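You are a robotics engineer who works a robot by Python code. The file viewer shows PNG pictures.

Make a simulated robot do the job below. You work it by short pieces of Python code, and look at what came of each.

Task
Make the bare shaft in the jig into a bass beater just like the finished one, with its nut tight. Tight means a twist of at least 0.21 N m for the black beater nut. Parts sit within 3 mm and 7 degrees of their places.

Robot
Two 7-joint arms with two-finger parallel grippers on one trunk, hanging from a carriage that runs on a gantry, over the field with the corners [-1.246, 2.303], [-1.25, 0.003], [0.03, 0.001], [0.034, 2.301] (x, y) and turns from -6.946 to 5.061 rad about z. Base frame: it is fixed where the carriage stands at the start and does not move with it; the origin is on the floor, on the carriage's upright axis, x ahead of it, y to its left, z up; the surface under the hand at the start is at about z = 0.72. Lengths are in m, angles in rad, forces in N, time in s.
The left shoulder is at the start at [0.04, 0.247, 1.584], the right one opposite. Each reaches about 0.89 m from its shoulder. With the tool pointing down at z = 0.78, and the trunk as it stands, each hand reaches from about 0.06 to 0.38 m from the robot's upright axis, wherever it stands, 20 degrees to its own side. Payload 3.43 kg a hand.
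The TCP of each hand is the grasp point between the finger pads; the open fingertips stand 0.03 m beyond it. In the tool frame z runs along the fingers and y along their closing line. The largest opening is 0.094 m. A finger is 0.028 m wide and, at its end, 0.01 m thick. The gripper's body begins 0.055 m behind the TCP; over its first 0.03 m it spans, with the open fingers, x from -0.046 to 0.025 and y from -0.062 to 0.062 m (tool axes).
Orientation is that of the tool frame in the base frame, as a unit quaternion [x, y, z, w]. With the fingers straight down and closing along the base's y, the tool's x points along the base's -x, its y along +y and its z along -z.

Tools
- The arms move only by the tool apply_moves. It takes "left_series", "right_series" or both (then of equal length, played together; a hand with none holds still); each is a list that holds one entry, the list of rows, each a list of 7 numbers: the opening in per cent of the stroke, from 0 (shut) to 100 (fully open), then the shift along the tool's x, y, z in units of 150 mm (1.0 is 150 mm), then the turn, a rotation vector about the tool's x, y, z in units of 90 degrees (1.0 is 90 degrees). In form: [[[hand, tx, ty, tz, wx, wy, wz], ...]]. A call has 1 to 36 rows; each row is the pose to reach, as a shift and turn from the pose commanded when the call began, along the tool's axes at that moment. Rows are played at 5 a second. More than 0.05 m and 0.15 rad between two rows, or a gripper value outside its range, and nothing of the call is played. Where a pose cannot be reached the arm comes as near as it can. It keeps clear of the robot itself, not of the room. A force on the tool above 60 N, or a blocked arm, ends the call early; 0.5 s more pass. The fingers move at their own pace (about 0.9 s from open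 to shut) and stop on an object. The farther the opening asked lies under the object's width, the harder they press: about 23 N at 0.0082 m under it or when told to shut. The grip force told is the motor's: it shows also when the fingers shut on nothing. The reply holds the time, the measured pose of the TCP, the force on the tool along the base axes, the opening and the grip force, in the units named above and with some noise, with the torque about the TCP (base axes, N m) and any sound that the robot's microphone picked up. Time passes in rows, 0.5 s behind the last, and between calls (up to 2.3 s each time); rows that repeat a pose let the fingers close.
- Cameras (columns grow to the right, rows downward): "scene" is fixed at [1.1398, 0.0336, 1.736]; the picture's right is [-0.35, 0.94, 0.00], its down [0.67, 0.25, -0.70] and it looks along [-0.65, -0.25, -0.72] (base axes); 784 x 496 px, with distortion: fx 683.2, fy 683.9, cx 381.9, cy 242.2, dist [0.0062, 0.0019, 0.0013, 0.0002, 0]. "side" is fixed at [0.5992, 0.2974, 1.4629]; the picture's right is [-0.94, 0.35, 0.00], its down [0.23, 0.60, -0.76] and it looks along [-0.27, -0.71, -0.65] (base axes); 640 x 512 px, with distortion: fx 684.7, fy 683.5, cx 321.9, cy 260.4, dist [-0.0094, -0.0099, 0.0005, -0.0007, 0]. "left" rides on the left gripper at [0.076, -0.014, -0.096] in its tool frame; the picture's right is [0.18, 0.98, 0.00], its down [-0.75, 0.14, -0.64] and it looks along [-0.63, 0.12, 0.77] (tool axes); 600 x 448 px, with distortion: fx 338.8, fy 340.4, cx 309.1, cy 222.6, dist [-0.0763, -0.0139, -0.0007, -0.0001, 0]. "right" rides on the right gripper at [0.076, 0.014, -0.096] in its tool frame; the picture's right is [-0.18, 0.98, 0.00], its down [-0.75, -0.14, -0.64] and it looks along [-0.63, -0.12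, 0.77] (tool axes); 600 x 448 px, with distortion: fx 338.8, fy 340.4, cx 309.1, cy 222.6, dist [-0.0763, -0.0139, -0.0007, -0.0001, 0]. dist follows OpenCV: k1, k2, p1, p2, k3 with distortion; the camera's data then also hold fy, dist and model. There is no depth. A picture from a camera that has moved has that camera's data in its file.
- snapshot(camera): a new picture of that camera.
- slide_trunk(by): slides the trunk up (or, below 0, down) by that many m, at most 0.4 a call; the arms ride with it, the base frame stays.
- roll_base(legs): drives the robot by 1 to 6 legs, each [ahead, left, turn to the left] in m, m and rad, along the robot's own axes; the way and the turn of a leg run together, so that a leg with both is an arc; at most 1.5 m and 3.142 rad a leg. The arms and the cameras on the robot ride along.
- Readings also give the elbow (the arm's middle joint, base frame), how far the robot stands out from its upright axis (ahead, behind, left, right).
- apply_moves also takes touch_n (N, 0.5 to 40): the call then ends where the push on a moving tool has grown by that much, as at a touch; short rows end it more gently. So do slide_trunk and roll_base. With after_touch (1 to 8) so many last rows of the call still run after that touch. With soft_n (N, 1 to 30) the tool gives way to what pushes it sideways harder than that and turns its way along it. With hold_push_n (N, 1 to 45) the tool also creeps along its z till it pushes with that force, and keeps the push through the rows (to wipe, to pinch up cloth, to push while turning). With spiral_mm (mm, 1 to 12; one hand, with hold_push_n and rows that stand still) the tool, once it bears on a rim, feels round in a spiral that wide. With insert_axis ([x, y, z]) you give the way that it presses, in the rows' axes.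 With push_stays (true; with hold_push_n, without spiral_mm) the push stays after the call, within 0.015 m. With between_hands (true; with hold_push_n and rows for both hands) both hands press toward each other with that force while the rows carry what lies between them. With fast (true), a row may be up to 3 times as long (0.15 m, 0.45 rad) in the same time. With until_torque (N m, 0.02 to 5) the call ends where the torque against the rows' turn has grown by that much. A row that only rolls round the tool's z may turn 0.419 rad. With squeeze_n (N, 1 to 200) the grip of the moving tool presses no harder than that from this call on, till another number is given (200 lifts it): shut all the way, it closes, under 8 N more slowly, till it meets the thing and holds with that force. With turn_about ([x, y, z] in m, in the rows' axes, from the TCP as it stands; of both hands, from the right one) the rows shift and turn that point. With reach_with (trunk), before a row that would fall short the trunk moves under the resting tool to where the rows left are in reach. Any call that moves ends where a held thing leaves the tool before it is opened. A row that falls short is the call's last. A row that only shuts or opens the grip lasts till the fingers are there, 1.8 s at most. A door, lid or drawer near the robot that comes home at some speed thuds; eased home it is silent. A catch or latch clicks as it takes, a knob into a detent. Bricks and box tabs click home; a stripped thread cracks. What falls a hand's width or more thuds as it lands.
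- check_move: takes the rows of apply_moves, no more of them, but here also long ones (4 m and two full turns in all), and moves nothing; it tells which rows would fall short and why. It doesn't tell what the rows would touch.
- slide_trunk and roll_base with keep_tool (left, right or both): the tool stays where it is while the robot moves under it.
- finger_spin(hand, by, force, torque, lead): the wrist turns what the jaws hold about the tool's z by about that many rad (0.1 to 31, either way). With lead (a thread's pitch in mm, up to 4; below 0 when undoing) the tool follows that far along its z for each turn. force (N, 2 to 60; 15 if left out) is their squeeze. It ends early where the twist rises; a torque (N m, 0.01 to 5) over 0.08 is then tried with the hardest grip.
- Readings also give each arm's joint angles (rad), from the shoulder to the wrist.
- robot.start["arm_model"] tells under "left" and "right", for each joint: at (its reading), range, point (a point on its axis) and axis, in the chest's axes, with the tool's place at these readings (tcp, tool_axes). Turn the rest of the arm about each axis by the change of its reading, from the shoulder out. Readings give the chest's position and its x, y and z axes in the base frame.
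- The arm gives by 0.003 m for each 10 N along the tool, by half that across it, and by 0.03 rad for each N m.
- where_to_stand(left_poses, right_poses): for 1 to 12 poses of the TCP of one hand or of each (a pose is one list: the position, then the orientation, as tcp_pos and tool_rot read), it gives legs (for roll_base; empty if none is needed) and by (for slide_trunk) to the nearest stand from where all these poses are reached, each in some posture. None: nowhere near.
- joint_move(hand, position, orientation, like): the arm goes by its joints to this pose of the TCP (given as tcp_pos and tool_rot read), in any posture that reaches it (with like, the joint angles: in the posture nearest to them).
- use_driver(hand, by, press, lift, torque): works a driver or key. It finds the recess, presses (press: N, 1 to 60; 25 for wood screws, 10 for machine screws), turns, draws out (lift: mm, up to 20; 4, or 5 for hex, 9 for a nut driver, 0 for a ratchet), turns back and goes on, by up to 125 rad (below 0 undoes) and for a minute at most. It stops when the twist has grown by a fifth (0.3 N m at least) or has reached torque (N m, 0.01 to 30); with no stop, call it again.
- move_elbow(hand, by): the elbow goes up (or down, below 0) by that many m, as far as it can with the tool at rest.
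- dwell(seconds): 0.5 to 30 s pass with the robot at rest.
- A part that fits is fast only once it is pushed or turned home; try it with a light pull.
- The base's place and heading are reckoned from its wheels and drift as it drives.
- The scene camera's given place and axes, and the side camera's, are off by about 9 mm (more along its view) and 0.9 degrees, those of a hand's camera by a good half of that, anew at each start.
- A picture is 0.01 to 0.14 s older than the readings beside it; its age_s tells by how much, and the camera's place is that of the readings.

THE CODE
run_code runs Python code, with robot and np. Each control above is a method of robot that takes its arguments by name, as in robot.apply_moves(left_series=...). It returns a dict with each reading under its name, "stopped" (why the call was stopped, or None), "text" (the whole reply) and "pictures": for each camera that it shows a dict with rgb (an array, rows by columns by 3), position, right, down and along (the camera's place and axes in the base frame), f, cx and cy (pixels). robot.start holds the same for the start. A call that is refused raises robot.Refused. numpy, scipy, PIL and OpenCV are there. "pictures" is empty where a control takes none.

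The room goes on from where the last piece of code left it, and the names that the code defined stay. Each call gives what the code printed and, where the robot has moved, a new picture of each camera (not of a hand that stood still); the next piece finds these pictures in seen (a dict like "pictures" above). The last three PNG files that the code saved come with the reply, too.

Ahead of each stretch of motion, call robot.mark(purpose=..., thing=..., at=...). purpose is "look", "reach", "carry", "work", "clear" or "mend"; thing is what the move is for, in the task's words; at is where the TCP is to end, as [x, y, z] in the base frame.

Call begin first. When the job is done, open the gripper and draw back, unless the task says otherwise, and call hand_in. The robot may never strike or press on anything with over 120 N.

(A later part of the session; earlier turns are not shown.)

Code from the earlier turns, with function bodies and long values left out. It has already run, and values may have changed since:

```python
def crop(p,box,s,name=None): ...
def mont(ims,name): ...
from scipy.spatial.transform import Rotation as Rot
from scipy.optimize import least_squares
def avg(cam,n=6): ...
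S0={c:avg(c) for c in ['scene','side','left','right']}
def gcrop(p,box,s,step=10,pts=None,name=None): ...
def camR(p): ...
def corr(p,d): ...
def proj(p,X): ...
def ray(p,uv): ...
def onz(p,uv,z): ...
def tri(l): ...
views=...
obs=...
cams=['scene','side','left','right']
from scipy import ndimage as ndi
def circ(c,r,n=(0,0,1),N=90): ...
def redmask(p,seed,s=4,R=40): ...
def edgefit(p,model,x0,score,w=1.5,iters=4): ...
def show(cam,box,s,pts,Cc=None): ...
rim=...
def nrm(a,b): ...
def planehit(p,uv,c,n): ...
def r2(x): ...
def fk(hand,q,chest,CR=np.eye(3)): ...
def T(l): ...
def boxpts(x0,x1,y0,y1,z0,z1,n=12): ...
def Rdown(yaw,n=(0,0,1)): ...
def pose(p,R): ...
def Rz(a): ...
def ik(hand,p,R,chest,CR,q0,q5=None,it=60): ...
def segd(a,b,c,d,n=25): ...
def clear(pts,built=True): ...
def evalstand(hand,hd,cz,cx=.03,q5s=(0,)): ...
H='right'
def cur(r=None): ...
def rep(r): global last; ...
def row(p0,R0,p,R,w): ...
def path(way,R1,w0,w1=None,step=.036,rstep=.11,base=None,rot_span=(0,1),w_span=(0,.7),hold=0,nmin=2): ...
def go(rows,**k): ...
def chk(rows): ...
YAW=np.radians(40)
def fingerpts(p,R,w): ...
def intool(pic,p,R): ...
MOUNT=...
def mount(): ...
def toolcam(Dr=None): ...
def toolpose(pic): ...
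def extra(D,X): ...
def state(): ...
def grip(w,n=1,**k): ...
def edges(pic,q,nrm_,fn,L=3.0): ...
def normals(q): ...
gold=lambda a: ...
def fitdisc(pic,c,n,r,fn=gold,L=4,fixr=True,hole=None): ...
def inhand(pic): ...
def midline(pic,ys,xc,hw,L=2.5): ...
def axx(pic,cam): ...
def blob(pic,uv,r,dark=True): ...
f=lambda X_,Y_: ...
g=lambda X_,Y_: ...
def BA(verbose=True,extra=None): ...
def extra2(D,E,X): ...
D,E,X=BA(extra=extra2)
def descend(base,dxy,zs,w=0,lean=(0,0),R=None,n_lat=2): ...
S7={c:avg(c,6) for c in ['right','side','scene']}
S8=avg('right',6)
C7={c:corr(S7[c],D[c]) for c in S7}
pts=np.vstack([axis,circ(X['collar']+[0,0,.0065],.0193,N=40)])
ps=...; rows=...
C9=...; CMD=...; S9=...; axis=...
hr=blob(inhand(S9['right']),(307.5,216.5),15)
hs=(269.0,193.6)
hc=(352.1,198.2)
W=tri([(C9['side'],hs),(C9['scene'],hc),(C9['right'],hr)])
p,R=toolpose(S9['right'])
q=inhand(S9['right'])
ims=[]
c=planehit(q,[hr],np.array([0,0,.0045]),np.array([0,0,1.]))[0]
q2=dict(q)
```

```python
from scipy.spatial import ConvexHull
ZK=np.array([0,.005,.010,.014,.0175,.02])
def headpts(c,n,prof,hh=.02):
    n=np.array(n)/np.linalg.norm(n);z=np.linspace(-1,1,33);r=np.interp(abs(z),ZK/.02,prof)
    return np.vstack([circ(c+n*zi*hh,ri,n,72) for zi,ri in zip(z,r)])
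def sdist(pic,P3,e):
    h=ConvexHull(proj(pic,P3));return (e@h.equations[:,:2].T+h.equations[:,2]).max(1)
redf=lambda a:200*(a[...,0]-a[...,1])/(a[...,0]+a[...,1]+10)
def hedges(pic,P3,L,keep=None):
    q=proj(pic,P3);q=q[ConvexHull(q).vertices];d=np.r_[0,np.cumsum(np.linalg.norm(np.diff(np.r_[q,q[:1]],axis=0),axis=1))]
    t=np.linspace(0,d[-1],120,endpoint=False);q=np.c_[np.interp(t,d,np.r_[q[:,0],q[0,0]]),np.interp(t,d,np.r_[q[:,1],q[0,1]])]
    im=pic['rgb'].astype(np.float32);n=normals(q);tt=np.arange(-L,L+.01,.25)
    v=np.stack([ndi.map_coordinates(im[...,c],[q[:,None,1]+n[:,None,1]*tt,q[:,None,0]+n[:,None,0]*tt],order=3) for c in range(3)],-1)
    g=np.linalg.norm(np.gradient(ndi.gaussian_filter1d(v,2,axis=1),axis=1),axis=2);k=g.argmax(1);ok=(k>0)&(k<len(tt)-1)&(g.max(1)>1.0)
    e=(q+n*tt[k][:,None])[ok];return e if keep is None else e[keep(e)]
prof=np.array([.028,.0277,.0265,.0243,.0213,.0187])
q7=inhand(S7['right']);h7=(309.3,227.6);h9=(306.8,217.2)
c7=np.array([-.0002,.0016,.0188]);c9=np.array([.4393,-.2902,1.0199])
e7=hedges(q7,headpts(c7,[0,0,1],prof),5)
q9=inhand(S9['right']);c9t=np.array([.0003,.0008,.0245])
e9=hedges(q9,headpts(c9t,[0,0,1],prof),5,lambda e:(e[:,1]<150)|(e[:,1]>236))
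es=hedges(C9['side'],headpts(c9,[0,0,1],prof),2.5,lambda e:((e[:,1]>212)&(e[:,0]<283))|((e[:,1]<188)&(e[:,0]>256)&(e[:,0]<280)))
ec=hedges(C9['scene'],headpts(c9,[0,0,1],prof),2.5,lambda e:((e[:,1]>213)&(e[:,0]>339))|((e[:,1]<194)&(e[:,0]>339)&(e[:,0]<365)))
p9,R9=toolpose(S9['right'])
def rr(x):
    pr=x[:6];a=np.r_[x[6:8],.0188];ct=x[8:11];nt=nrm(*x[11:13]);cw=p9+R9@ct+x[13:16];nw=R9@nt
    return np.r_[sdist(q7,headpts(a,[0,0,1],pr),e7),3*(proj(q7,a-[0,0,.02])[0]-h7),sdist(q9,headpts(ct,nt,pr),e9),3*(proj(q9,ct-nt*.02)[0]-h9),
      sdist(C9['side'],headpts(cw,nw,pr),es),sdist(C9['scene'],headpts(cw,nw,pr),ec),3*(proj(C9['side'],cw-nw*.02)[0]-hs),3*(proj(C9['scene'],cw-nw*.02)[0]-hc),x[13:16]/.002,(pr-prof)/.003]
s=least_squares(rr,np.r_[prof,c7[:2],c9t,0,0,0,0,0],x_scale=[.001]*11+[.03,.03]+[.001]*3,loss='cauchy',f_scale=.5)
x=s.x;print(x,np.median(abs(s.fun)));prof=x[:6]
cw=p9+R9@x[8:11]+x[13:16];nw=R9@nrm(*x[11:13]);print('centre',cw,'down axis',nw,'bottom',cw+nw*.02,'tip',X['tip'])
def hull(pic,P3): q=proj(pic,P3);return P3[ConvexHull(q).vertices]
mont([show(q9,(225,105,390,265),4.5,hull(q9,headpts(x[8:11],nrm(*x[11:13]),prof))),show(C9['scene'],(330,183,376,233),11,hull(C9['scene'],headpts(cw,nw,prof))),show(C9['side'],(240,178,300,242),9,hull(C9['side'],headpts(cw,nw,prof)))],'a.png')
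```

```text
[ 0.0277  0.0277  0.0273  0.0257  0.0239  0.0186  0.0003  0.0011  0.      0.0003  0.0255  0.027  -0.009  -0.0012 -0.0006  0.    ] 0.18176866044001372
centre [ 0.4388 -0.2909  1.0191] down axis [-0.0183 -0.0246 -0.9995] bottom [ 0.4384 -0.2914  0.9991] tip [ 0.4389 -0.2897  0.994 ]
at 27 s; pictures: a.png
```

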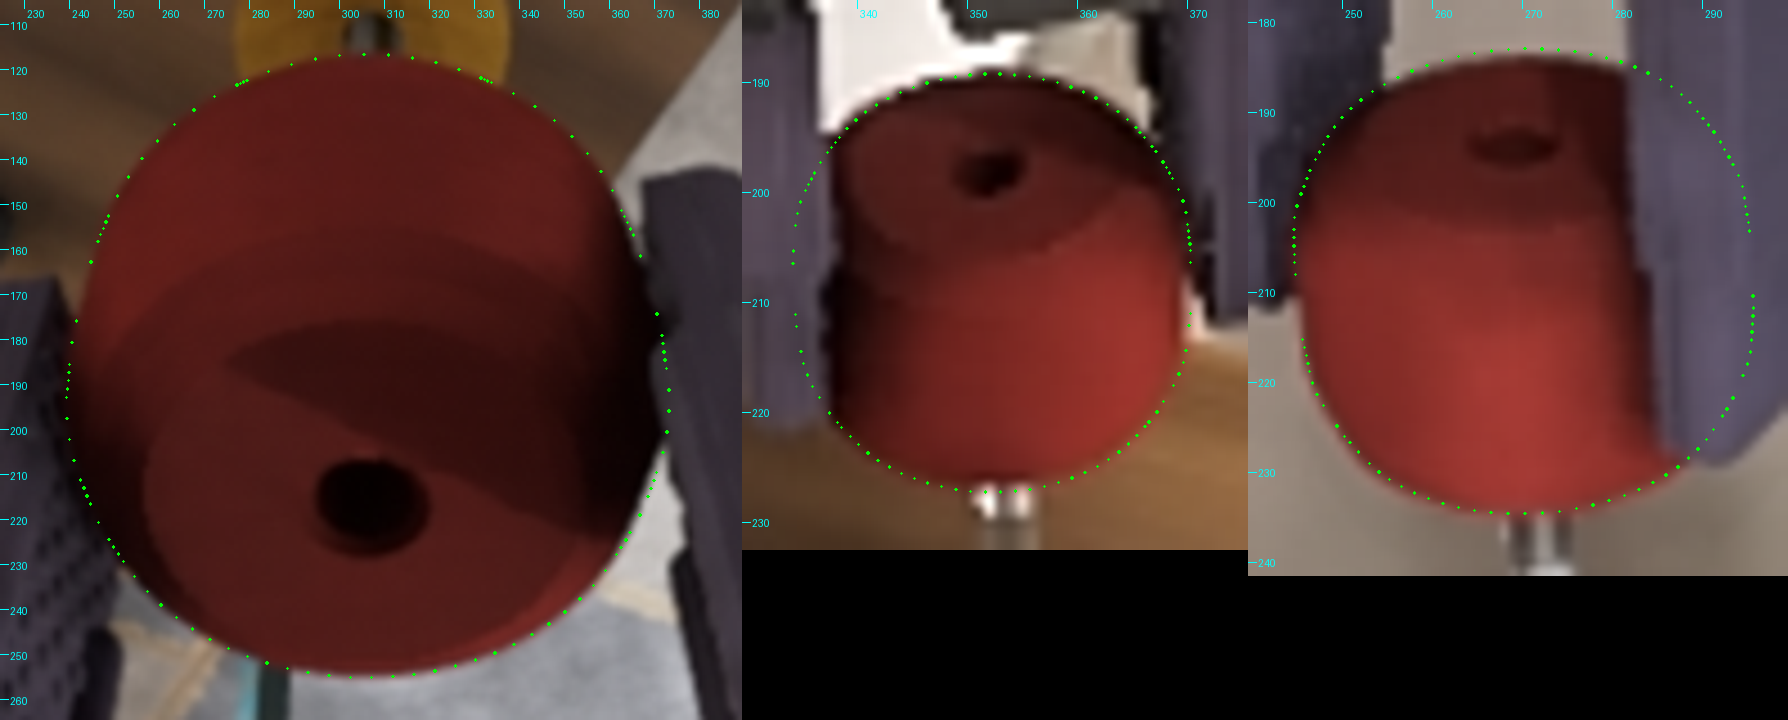

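```python
zs=np.r_[.0015,.003,.0045,.006,.0075,.009,.011,.014,np.arange(.019,.056,.005),.057,.0595,.0615,.063,.0645,.066,.0675,.069]
rows,ps=descend(CMD,(.0002,.0011),zs,lean=(.002,-.004))
r=go(rows,touch_n=5);state()
```

```text
stopped: stopped in row 24 (right hand): the force on the tool changed by as much as was asked; the commanded pose now lies on the row's line, as far along as the tool got
time_s: 32.0
right_tcp_pos: [0.4395, -0.2906, 0.9812]
right_tool_rot: [-0.341, 0.94, 0.0, -0.001]
right_force: [0.8, 0.2, 1.2]
right_torque: [-0.03, -0.05, -0.03]
right_gripper_width: 0.0546
right_finger_force: 22.8
right_joint angles: [0.037, -0.016, 0.192, 1.609, -0.311, -1.648, -0.576]
right_elbow: [0.0833, -0.2483, 1.1801]
right joints allow a turn about the tool's z of: [4.887, -3.316]
robot x, y, heading: [0.0009, 0.0025, 0.0]
chest position: [0.0, 0.0021, 1.5161]
stopped in row 24 (right hand): the force on the tool changed by as much as was asked; the commanded pose now lies on the row's line, as far along as the tool got
cam-tcp [ 0.4402 -0.29    0.9809] tilt [-0.0014  0.001  -0.0028] cmd [ 0.4395 -0.2907  1.046 ]
clear (np.float64(0.06651777601315818), 'pin')
at 32 s; pictures: scene, right, side
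```

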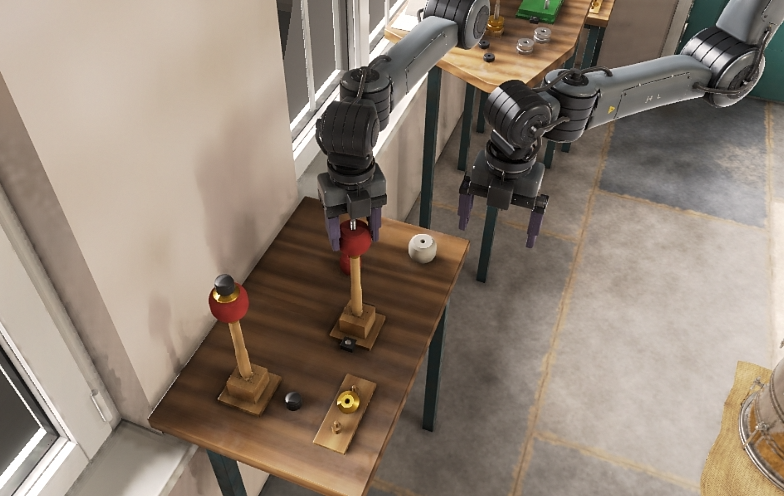

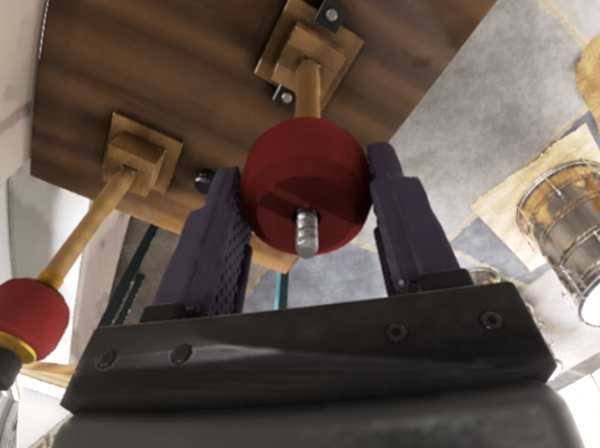

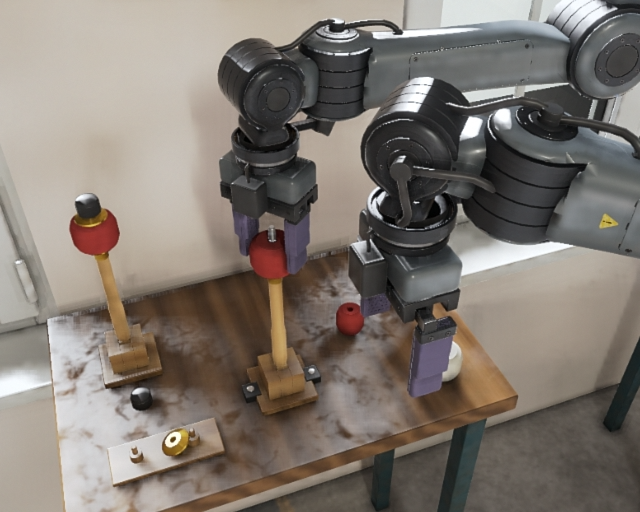

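```python
S10=avg('right',8);MOUNT.append(intool(S10,*cur()))
gcrop(S10,(285,200,330,265),14,name='a.png')
CMD=(np.array([.4398,-.2899,.9815]),Rdown(YAW))
robot.mark(purpose='clear',thing='large red head',at=[.575,-.24,.975])
r=grip(.072,1)
rows,ps=path([[.468,-.266,1.005],[.52,-.243,1.005],[.575,-.24,.975]],Rdown(0),.072,.054,base=CMD,step=.03,rot_span=(.25,1),w_span=(.5,1))
c=robot.check_move(right_series=[rows]);print(c['text'],len(rows))
if 'every row' in c['text']:
    r=go(rows);CMD=ps[-1];state()
```

```text
stopped: None
time_s: 32.7
right_tcp_pos: [0.4389, -0.2911, 0.9826]
right_tool_rot: [-0.341, 0.94, 0.001, -0.001]
right_force: [-0.6, -0.6, 0.7]
right_mean force: [0.08, 0.28, 0.3]
right_torque: [0.0, 0.0, -0.01]
right_gripper_width: 0.0716
right_finger_force: 0.1
right_joint angles: [0.033, -0.016, 0.194, 1.611, -0.311, -1.648, -0.578]
right_elbow: [0.082, -0.2464, 1.1783]
right joints allow a turn about the tool's z of: [4.887, -3.316]
robot x, y, heading: [0.0009, 0.0025, 0.0]
chest position: [0.0, 0.0021, 1.5161]
every row is in reach 11
stopped: None
time_s: 35.4
right_tcp_pos: [0.5741, -0.2411, 0.9742]
right_tool_rot: [0.003, 1.0, 0.0, -0.001]
right_force: [0.4, 0.2, 0.8]
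right_torque: [-0.02, 0.0, -0.02]
right_gripper_width: 0.0539
right_finger_force: 0.0
right_joint angles: [0.456, -0.01, -0.009, 1.033, 0.065, -1.492, -0.047]
right_elbow: [0.2162, -0.2413, 1.2238]
right joints allow a turn about the tool's z of: [5.585, -5.585]
robot x, y, heading: [0.0009, 0.0025, 0.0]
chest position: [0.0, 0.0021, 1.5161]
cam-tcp [ 0.5753 -0.2414  0.9739] tilt [ 0.0005  0.0013 -0.0034] cmd [ 0.575 -0.24   0.975]
clear (np.float64(0.12939246749426625), 'pin')
at 35 s; pictures: scene, right, side, a.png
```

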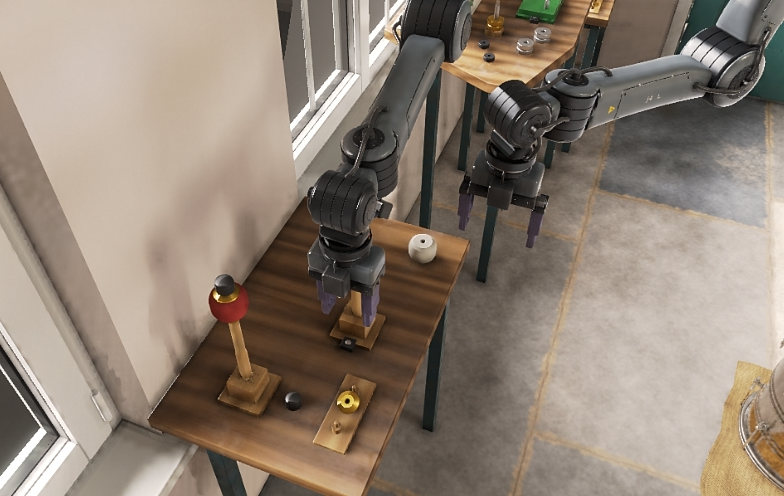

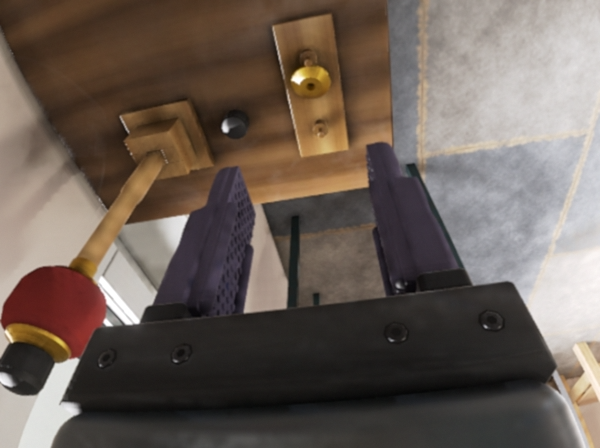

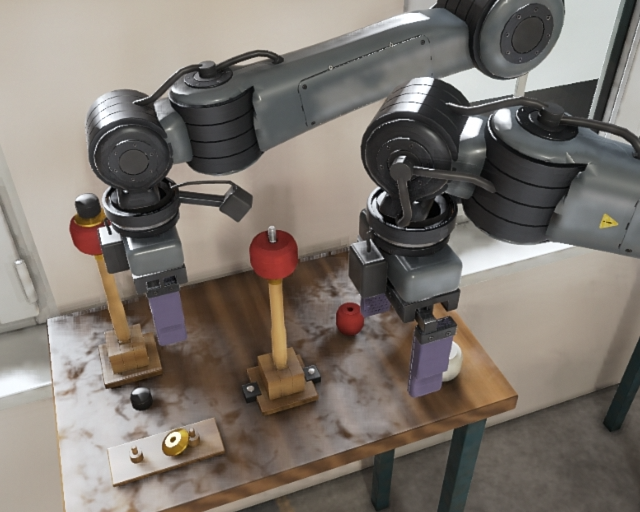

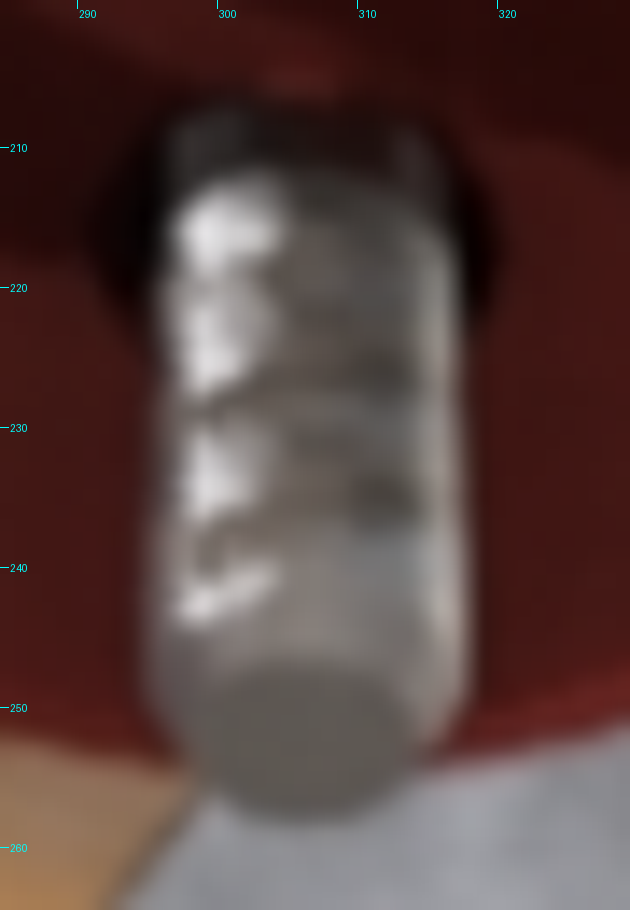

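```python
S11={c:avg(c,6) for c in ['right','side']};MOUNT.append(intool(S11['right'],*cur()))
pc=corr(S11['right'],D['right'])
pts=np.array([X[n] for n in X if n[0] in 'omnp' or n=='w2'])
show(pc,(110,0,370,190),6,pts).save('a.png')
robot.mark(purpose='reach',thing='upper washer',at=[.595,-.242,.756])
r=rep(robot.roll_base(legs=[[.027,0,np.radians(60)]],keep_tool='right'));state()
print(r['chest axes'],r['left_tcp_pos'])
```

```text
stopped: None
time_s: 43.8
right_tcp_pos: [0.5668, -0.2569, 0.9732]
right_tool_rot: [0.013, 1.0, -0.001, 0.0]
right_force: [0.0, 0.0, 0.2]
right_torque: [0.0, -0.01, 0.02]
right_gripper_width: 0.0539
right_finger_force: 0.1
right_joint angles: [-0.012, -0.101, 1.508, 1.728, 0.061, -1.627, -0.524]
right_elbow: [0.2505, -0.0834, 1.1738]
robot x, y, heading: [0.0242, 0.012, 1.02]
chest position: [0.023, 0.0137, 1.5151]
cam-tcp [ 0.5692 -0.2571  0.9735] tilt [-0.004  -0.0007 -0.0276] cmd [ 0.575 -0.24   0.975]
clear (np.float64(0.11976243963619561), 'pin')
[[0.5235, 0.852, 0.0], [-0.852, 0.5235, 0.0001], [0.0001, -0.0001, 1.0]] [0.2883, 0.3016, 1.0275]
at 44 s; pictures: scene, right, left, side, a.png
```

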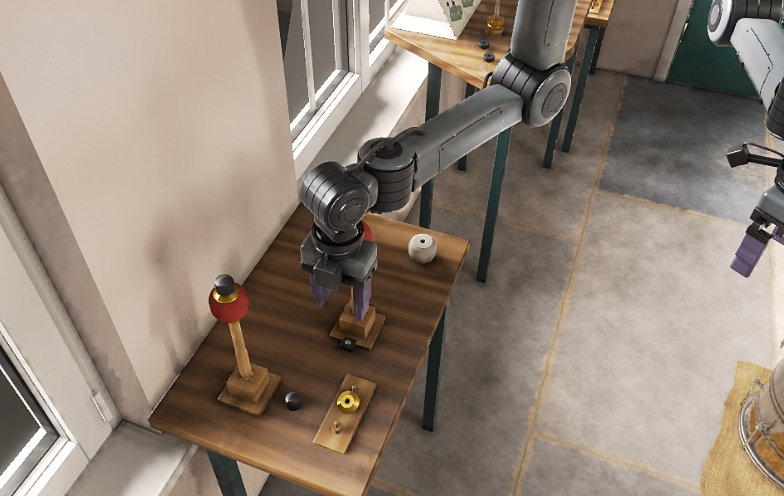

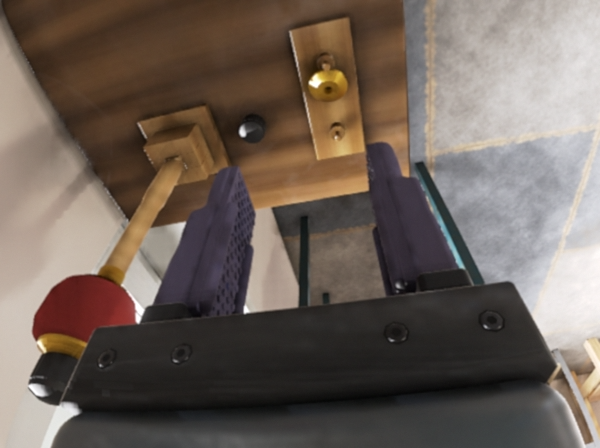

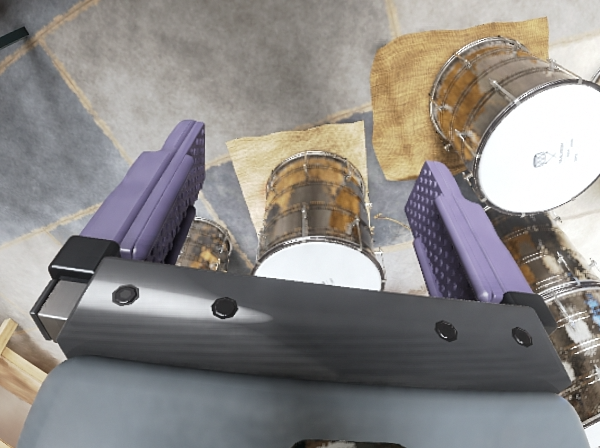

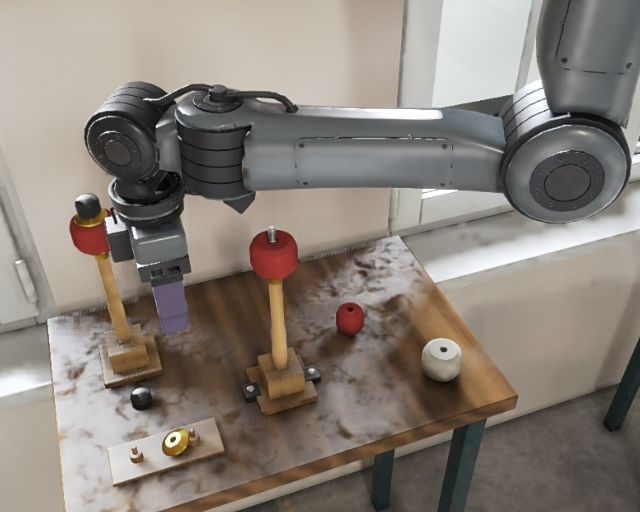

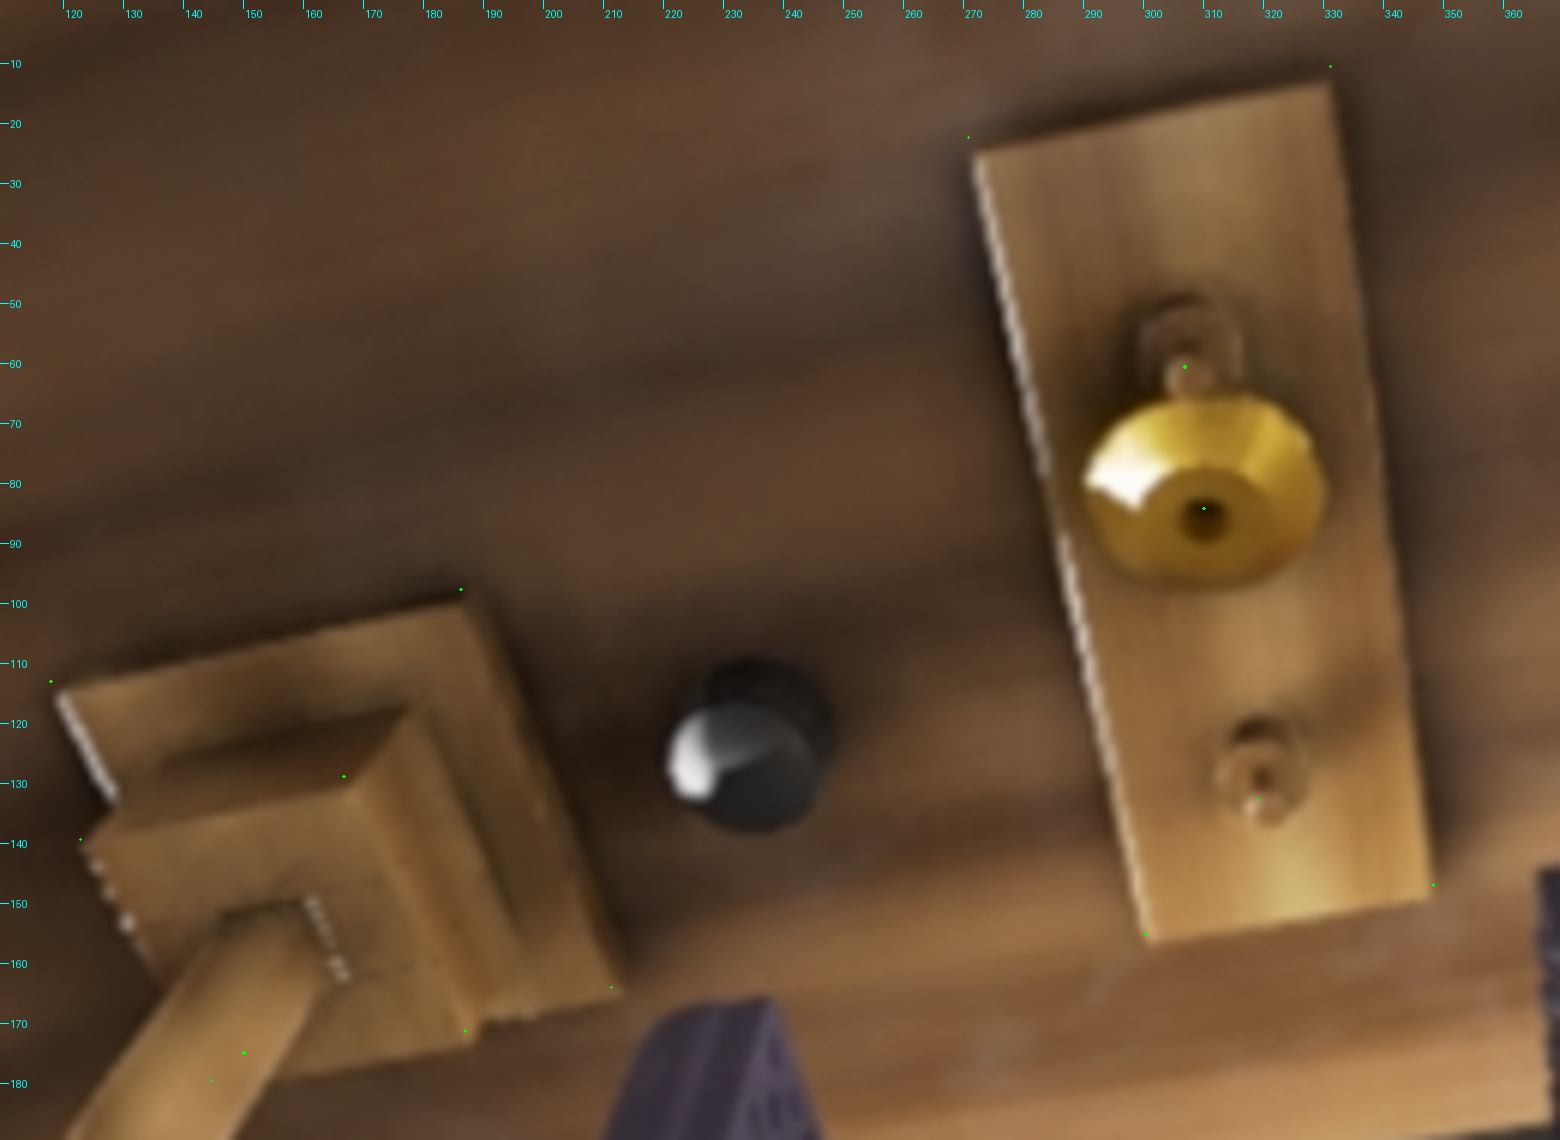

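```python
pa,Ra=toolpose(robot.snapshot(camera=H)['pictures'][H]);pb,Rb=cur()
CMD=((pa+pb)/2+[.0005,.0005,.001],Rdown(-.027))
rows,ps=path([[.587,-.246,.945],[.594,-.242,.88]],Rdown(0),.054,base=CMD,step=.028)
c=robot.check_move(right_series=[rows]);print(c['text'],len(rows))
if 'every row' in c['text']:
    r=go(rows);CMD=ps[-1];state()
    r=rep(robot.slide_trunk(by=-.07));CMD=(CMD[0]-[0,0,.07],CMD[1]);state()
    S12={c:avg(c,6) for c in ['right','side','scene']};MOUNT.append(intool(S12['right'],*cur()))
    pc=corr(S12['right'],D['right'])
    show(pc,(40,20,400,290),4.5,pts).save('a.png')
```

```text
every row is in reach 5
stopped: None
time_s: 45.3
right_tcp_pos: [0.5909, -0.2419, 0.8799]
right_tool_rot: [0.0, 1.0, 0.001, 0.001]
right_force: [-1.2, -0.9, 0.2]
right_torque: [-0.02, -0.02, -0.02]
right_gripper_width: 0.0539
right_finger_force: 0.1
right_joint angles: [0.012, -0.01, 1.47, 1.368, 0.052, -1.36, -0.499]
right_elbow: [0.284, -0.0892, 1.1762]
right joints allow a turn about the tool's z of: [5.411, -5.236]
robot x, y, heading: [0.0242, 0.012, 1.02]
chest position: [0.0231, 0.0137, 1.5151]
cam-tcp [ 0.593  -0.243   0.8791] tilt [ 0.0023 -0.0044 -0.0015] cmd [ 0.594 -0.242  0.88 ]
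clear (np.float64(0.09065633628416311), 'pin')
stopped: None
time_s: 46.7
right_tcp_pos: [0.5919, -0.2415, 0.8094]
right_tool_rot: [0.0, 1.0, 0.001, 0.001]
right_force: [0.0, 0.1, -0.4]
right_torque: [-0.01, 0.0, -0.02]
right_gripper_width: 0.0539
right_finger_force: 0.0
right_joint angles: [0.009, -0.012, 1.468, 1.37, 0.033, -1.36, -0.48]
right_elbow: [0.2775, -0.0916, 1.1073]
robot x, y, heading: [0.0242, 0.012, 1.02]
chest position: [0.0216, 0.0133, 1.4451]
cam-tcp [ 0.5927 -0.2428  0.8106] tilt [ 0.0005 -0.0034  0.0006] cmd [ 0.594 -0.242  0.81 ]
clear (np.float64(0.06045391621922415), 'pin')
at 47 s; pictures: scene, right, left, side, a.png
```

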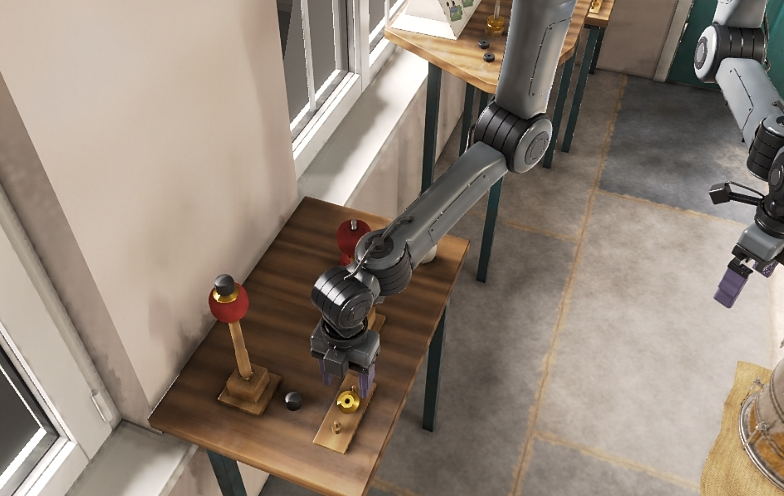

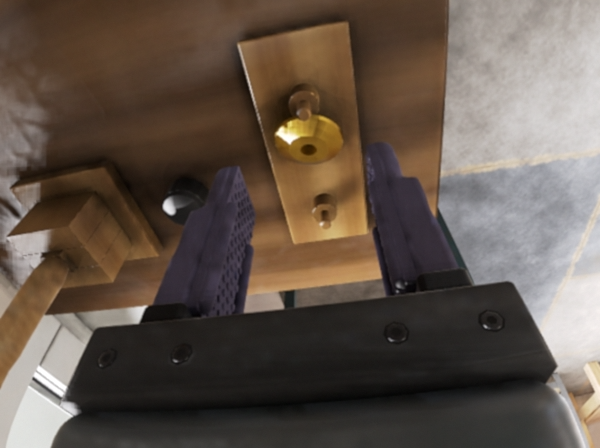

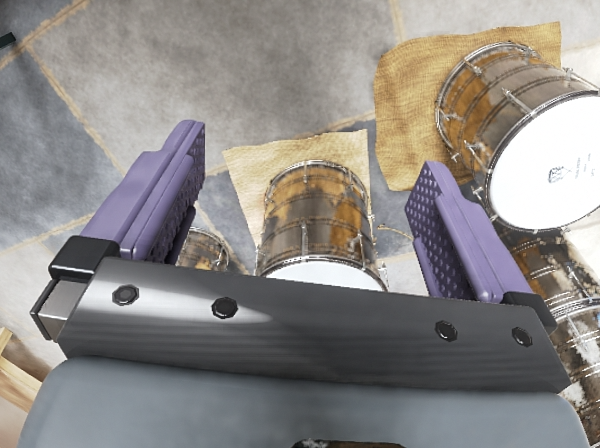

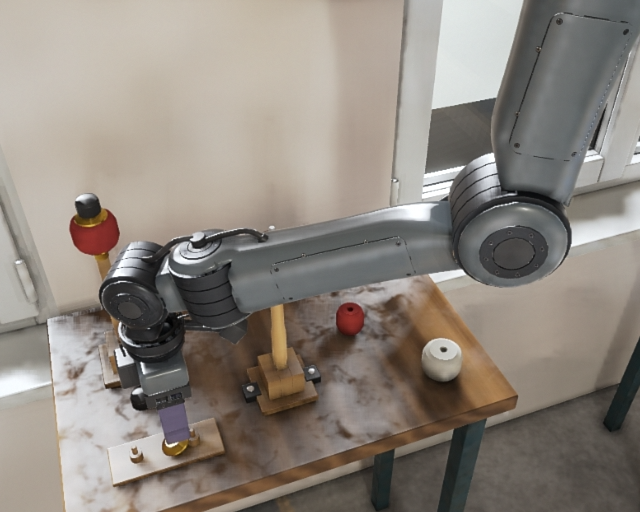

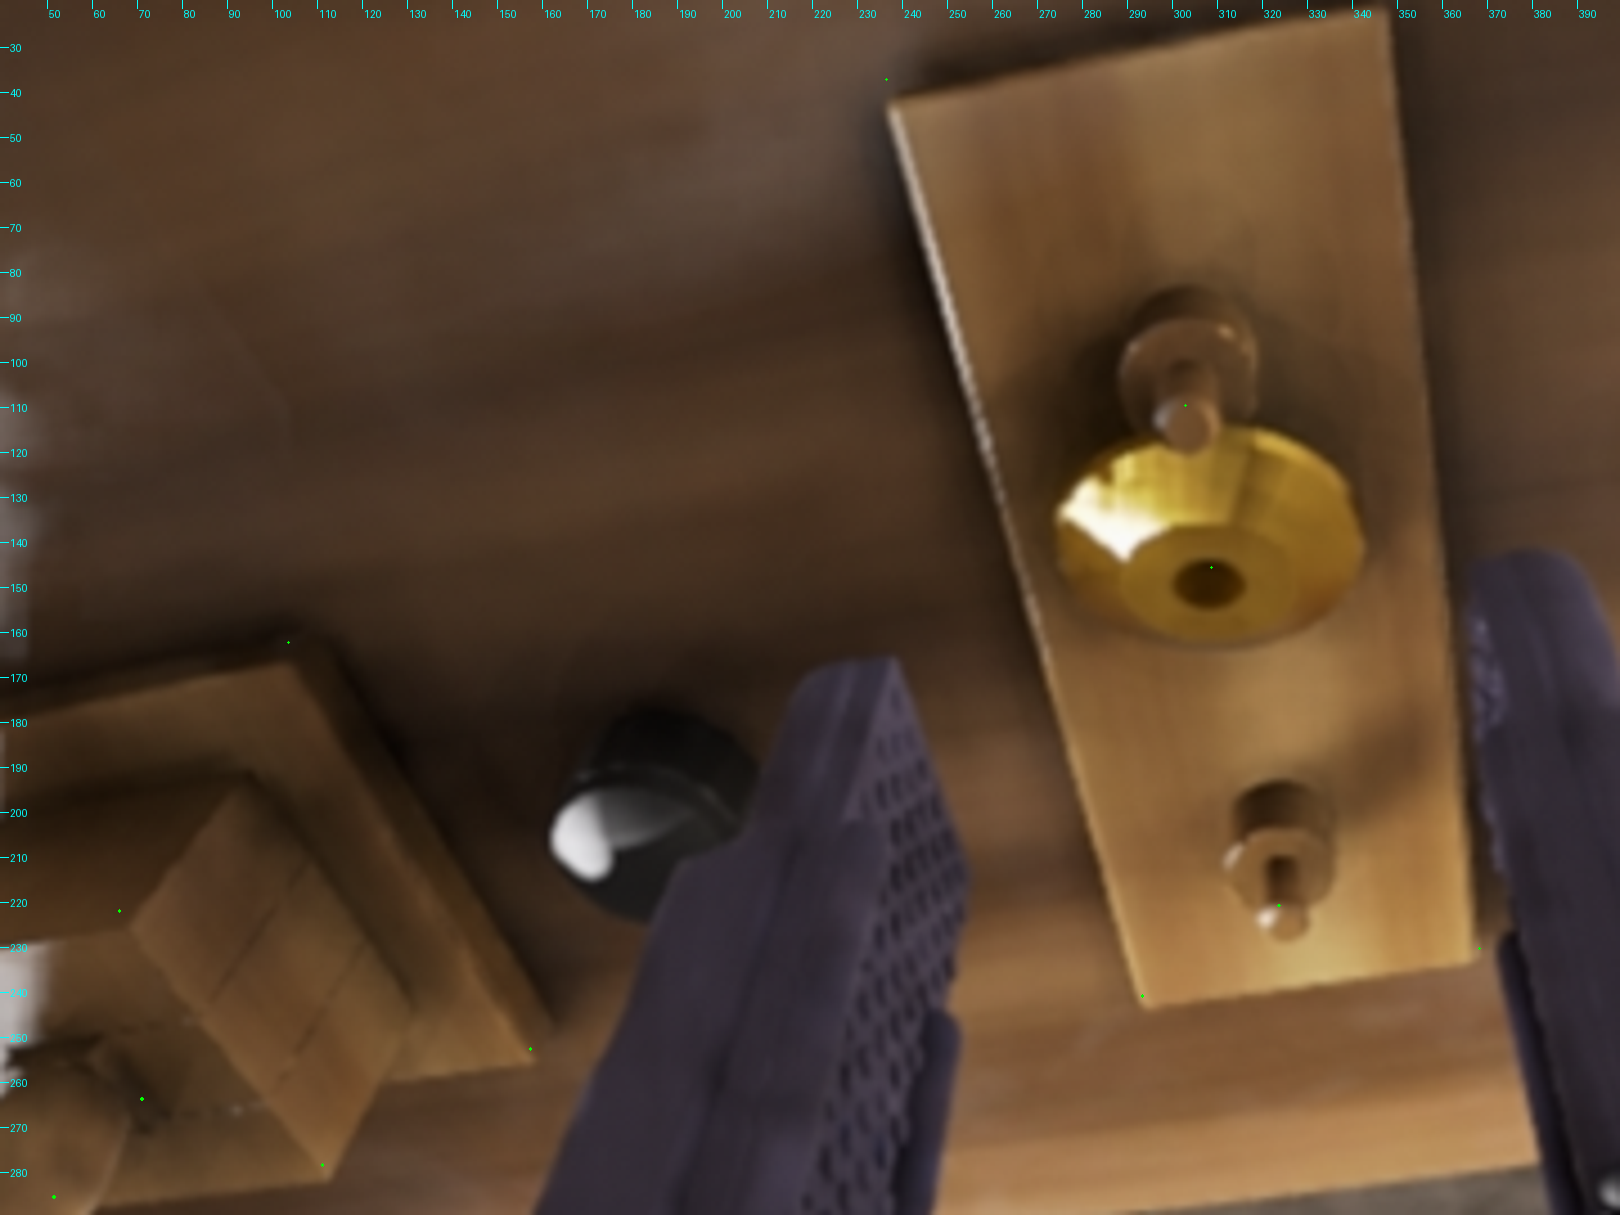

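```python
views['right11']=('right',S11['right']);views['right12']=('right',S12['right'])
f=lambda X_,Y_:(X_/6+109.5,Y_/6-.5);g=lambda X_,Y_:(X_/4.5+39.5,Y_/4.5+19.5)
obs['right11']=dict(oMM=f(973,153),oMP=f(1330,80),oPP=f(1434,898),oPM=f(1147,943),w2=f(1204,520),peg1=f(1189,378),peg2=f(1265,808),mMM=f(56,695),mMP=f(462,600),mPP=f(622,995),nMM=f(82,848),nMP=f(346,788),nPP=f(471,1042))
obs['right12']=dict(oMM=g(888,103),oMP=g(1388,5),oPP=g(1478,961),oPM=g(1145,1008),w2=g(1208,584),peg1=g(1187,425),peg2=g(1284,920),mMP=g(291,661),mPP=g(537,1062),nMP=g(131,929),nPP=g(330,1180))
obs['side0'].pop('mMP')
D,E,X=BA(extra=extra2)
C={c:corr(S0[c],D[c]) for c in cams}
p11=corr(S11['right'],D['right']+E['right11']);p12=corr(S12['right'],D['right']+E['right12'])
def truetool(pc):
    tc=toolcam();R=camR(pc)@camR(tc).T;return pc['position']-R@tc['position'],R
print('tool in map',truetool(p12)[0],Rot.from_matrix(truetool(p12)[1]@Rdown(0).T).as_rotvec(),'cmd',CMD[0]);print({n:X[n] for n in['w2','oMM','oPP','tip','collar','w1','peg1']})
rimp=[(C['scene'],rim['scene']),(C['side'],rim['side']),(p11,np.array([f(1084,483),f(1327,488),f(1205,590),f(1240,392),f(1130,413),f(1290,562),f(1120,558),f(1300,425)])),(p12,np.array([g(1056,530),g(1365,545),g(1210,643),g(1260,428),g(1110,452),g(1310,615),g(1100,605),g(1325,465)]))]
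def r3(x):
    n=nrm(x[0],x[1]);c=X['w2']-n*x[2];r=[]
    for pic,uv in rimp:
        q=proj(pic,circ(c,x[3],n,1440)); r+= [np.min(np.linalg.norm(q-u,axis=1)) for u in uv]
    return np.array(r)
s=least_squares(r3,[.34,0,.006,.0193],x_scale=[.03,.03,.001,.001]);print(s.x,s.fun.round(1))
n2=nrm(*s.x[:2]);c2=X['w2']-n2*s.x[2];print('rim centre',c2,n2,np.degrees(np.arccos(n2[2])))
nut=tri([(C['scene'],(292.7,400.8)),(C['side'],(140.8,398.2)),(p11,f(752,745))]);print('nut',nut)
```

```text
scene [-0.0015  0.0007 -0.0027  0.0022 -0.0083 -0.0079]
side [ 0.0046  0.0053 -0.0046  0.0019 -0.0067  0.004 ]
left [-0.0014  0.0002 -0.0038 -0.0028 -0.0032  0.0005]
right [ 0.0007 -0.003  -0.0018  0.0009  0.0062 -0.0034]
scene0 rms 0.29 {} None
side0 rms 0.28 {} None
right0 rms 0.24 {} [ 0.0001  0.0016  0.0002 -0.0001  0.002   0.0003]
left0 rms 0.34 {} [-0.0001  0.     -0.0001 -0.0004 -0.0004  0.0001]
right1 rms 0.25 {} [ 0.0011  0.0001 -0.0003 -0.0011  0.0006  0.0006]
right2 rms 0.14 {} [-0.0004  0.     -0.0001 -0.0007  0.0002 -0.0009]
right5 rms 0.35 {} [-0.0004 -0.0004  0.0004  0.0008 -0.0016 -0.0009]
scene5 rms 0.19 {} None
side5 rms 0.36 {} None
right11 rms 0.27 {} [-0.0002 -0.0003 -0.0001  0.0009 -0.0002 -0.0003]
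right12 rms 0.13 {} [-0.     -0.0009 -0.0003  0.0007 -0.0003  0.002 ]
tool in map [ 0.5917 -0.2426  0.8101] [ 0.0018 -0.0028 -0.0013] cmd [ 0.594 -0.242  0.81 ]
{'w2': array([ 0.5987, -0.2428,  0.7371]), 'oMM': array([ 0.5409, -0.2682,  0.7234]), 'oPP': array([ 0.6796, -0.2133,  0.7236]), 'tip': array([ 0.4392, -0.2899,  0.9944]), 'collar': array([ 0.4397, -0.2894,  0.9274]), 'w1': array([ 0.4826, -0.3958,  0.7256]), 'peg1': array([ 0.5743, -0.2407,  0.7472])}
[ 0.3711 -0.0923  0.0068  0.0195] [0.1 0.2 0.1 0.3 0.  0.5 0.1 0.4 0.1 0.2 0.1 0.6 0.4 0.5 0.2 0.3 0.2 0.6 0.4 0.1 0.6 0.5 0.1 0.4 0.3 0.1 0.3 0.7 0.7 0.5 0.6 0.5]
rim centre [ 0.5964 -0.2422  0.7307] [ 0.3466 -0.0862  0.934 ] 20.92550178761747
nut [ 0.6262 -0.3301  0.7267]
at 47 s; pictures: none, as the robot has not moved
```

```python
def cedges(pic,q,L,thr=1.5):
    im=pic['rgb'].astype(np.float32);n=normals(q);tt=np.arange(-L,L+.01,.1)
    v=np.stack([ndi.map_coordinates(im[...,c],[q[:,None,1]+n[:,None,1]*tt,q[:,None,0]+n[:,None,0]*tt],order=3) for c in range(3)],-1)
    g=np.linalg.norm(np.gradient(ndi.gaussian_filter1d(v,4,axis=1),axis=1),axis=2)*2.5;k=g.argmax(1);ok=(k>0)&(k<len(tt)-1)&(g.max(1)>thr)
    return (q+n*tt[k][:,None])[ok]
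def wpts(c,n,R=.0194,rt=.0105,th=.0075,rim=.002):
    # c: middle of the small face; n: out of it
    return np.vstack([circ(c,rt,n,90),circ(c-n*(th-rim),R,n,180),circ(c-n*th,R,n,180)])
def outline(pic,P3,N=90):
    q=proj(pic,P3);q=q[ConvexHull(q).vertices];d=np.r_[0,np.cumsum(np.linalg.norm(np.diff(np.r_[q,q[:1]],axis=0),axis=1))]
    t=np.linspace(0,d[-1],N,endpoint=False);return np.c_[np.interp(t,d,np.r_[q[:,0],q[0,0]]),np.interp(t,d,np.r_[q[:,1],q[0,1]])]
pics=[C['scene'],C['side'],p11,p12]
x=np.r_[X['w2'],.36,-.05,.0194,.0105,.0075,np.zeros(8)]
for it in range(3):
    n=nrm(*x[3:5]);eo=[cedges(p,outline(p,wpts(x[:3],n,*x[5:8]))+x[8+2*i:10+2*i],1.5) for i,p in enumerate(pics)]
    et=[cedges(p,proj(p,circ(x[:3],x[6],n,40))+x[8+2*i:10+2*i],1.3) for i,p in enumerate(pics)]
    def r4(y):
        n=nrm(*y[3:5]);o=[]
        for i,p in enumerate(pics):
            d=y[8+2*i:10+2*i]
            o+=[sdist(p,wpts(y[:3],n,*y[5:8]),eo[i]-d),sdist(p,circ(y[:3],y[6],n,90),et[i]-d),d*2,3*(proj(p,y[:3])[0]+d-obs[['scene0','side0','right11','right12'][i]]['w2'])]
        return np.concatenate(o)
    s=least_squares(r4,x,x_scale=[.001]*3+[.03]*2+[.001]*3+[1]*8,loss='cauchy',f_scale=.4);x=s.x
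    print(x,np.median(abs(s.fun)))
n2=nrm(*x[3:5]);print(n2,np.degrees(np.arccos(n2[2])),np.degrees(np.arctan2(n2[1],n2[0])));W2=x.copy()
P3=np.vstack([circ(x[:3],x[6],n2,30),circ(x[:3]-n2*(x[7]-.002),x[5],n2,60)])
mont([show(C['side'],(155,420,200,460),11,P3),show(p11,(285,58,337,104),10,P3),show(p12,(268,105,348,170),8,P3)],'a.png')
```

```text
[ 0.5988 -0.2427  0.7372  0.3553 -0.0809  0.0191  0.0108  0.0074  0.0419  0.1036  0.0485  0.1407  0.0625  0.2018 -0.2195  0.0085] 0.17937687514292122
[ 0.5989 -0.2426  0.7372  0.355  -0.0839  0.0191  0.0109  0.0074  0.0372  0.0284  0.0802  0.1124  0.1122  0.2096 -0.1763  0.012 ] 0.20384663021150118
[ 0.5989 -0.2426  0.7372  0.3545 -0.085   0.0191  0.0109  0.0074  0.0337  0.035   0.0755  0.133   0.1042  0.2208 -0.1795  0.0123] 0.2020686311283839
[ 0.3331 -0.0799  0.9395] 20.030681789682554 -13.48698695197901
at 47 s; pictures: a.png
```

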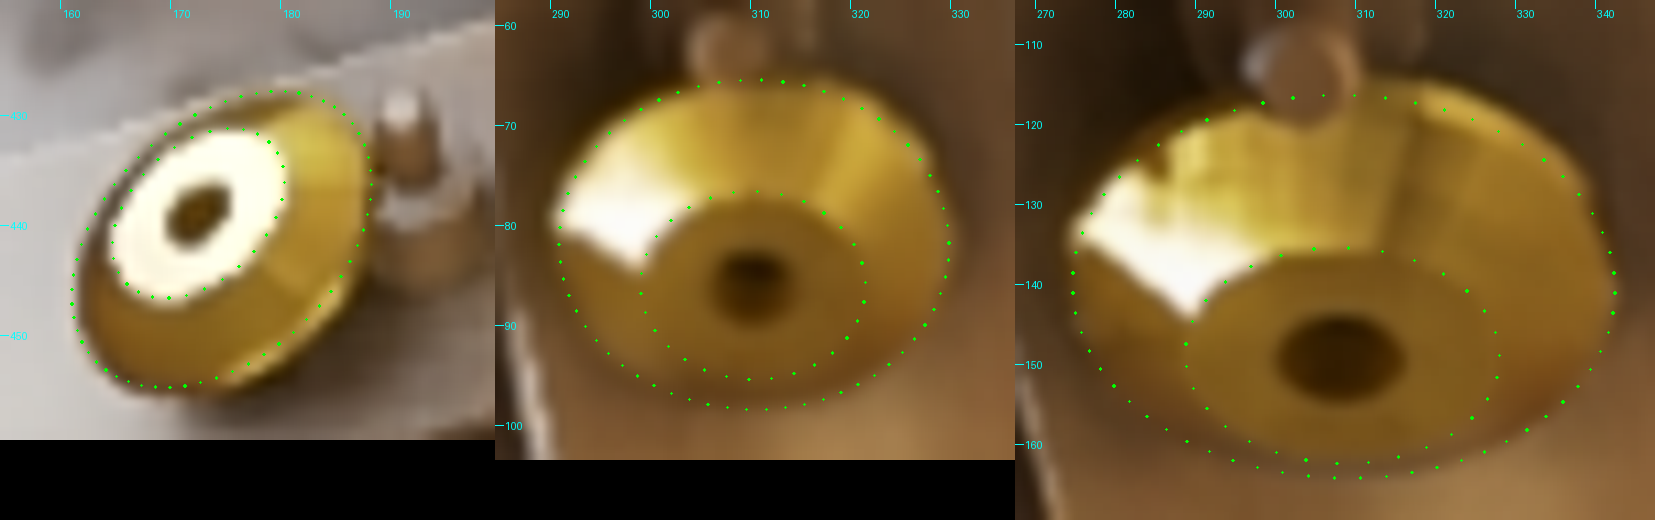

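```python
Y2=np.radians(-13)
rows,ps=path([[.598,-.2416,.785],[.5988,-.2415,.7553]],Rdown(Y2),.054,.05,step=.018,base=CMD,rot_span=(0,.7))
c=robot.check_move(right_series=[rows]);print(c['text'],len(rows))
if 'every row' in c['text']:
    r=go(rows);CMD=ps[-1];state()
    S13={c:avg(c,4) for c in ['right','scene']};MOUNT.append(intool(S13['right'],*cur()))
    q=inhand(S13['right']);p,R=toolpose(S13['right'])
    P3t=(P3-(p-[.001,-.0002,.0005]))@R
    mont([show(q,(225,120,395,250),6,P3t),gcrop(S13['scene'],(315,365,380,425),12)],'a.png')
```

```text
every row is in reach 4
stopped: None
time_s: 47.7
right_tcp_pos: [0.5964, -0.2407, 0.7555]
right_tool_rot: [0.112, 0.994, -0.001, 0.001]
right_force: [-2.5, 1.1, 6.2]
right_torque: [0.2, 0.06, 0.03]
right_gripper_width: 0.0501
right_finger_force: 0.1
right_joint angles: [0.052, 0.065, 1.487, 1.121, 0.127, -1.183, -0.36]
right_elbow: [0.3105, -0.0928, 1.1086]
right joints allow a turn about the tool's z of: [5.061, -5.585]
robot x, y, heading: [0.0242, 0.012, 1.02]
chest position: [0.0214, 0.0133, 1.4452]
cam-tcp [ 0.597  -0.2418  0.7561] tilt [-0.0031 -0.0023  0.0037] cmd [ 0.5988 -0.2415  0.7553]
clear (np.float64(0.06847669613695782), 'pin')
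at 48 s; pictures: scene, right, side, a.png
```

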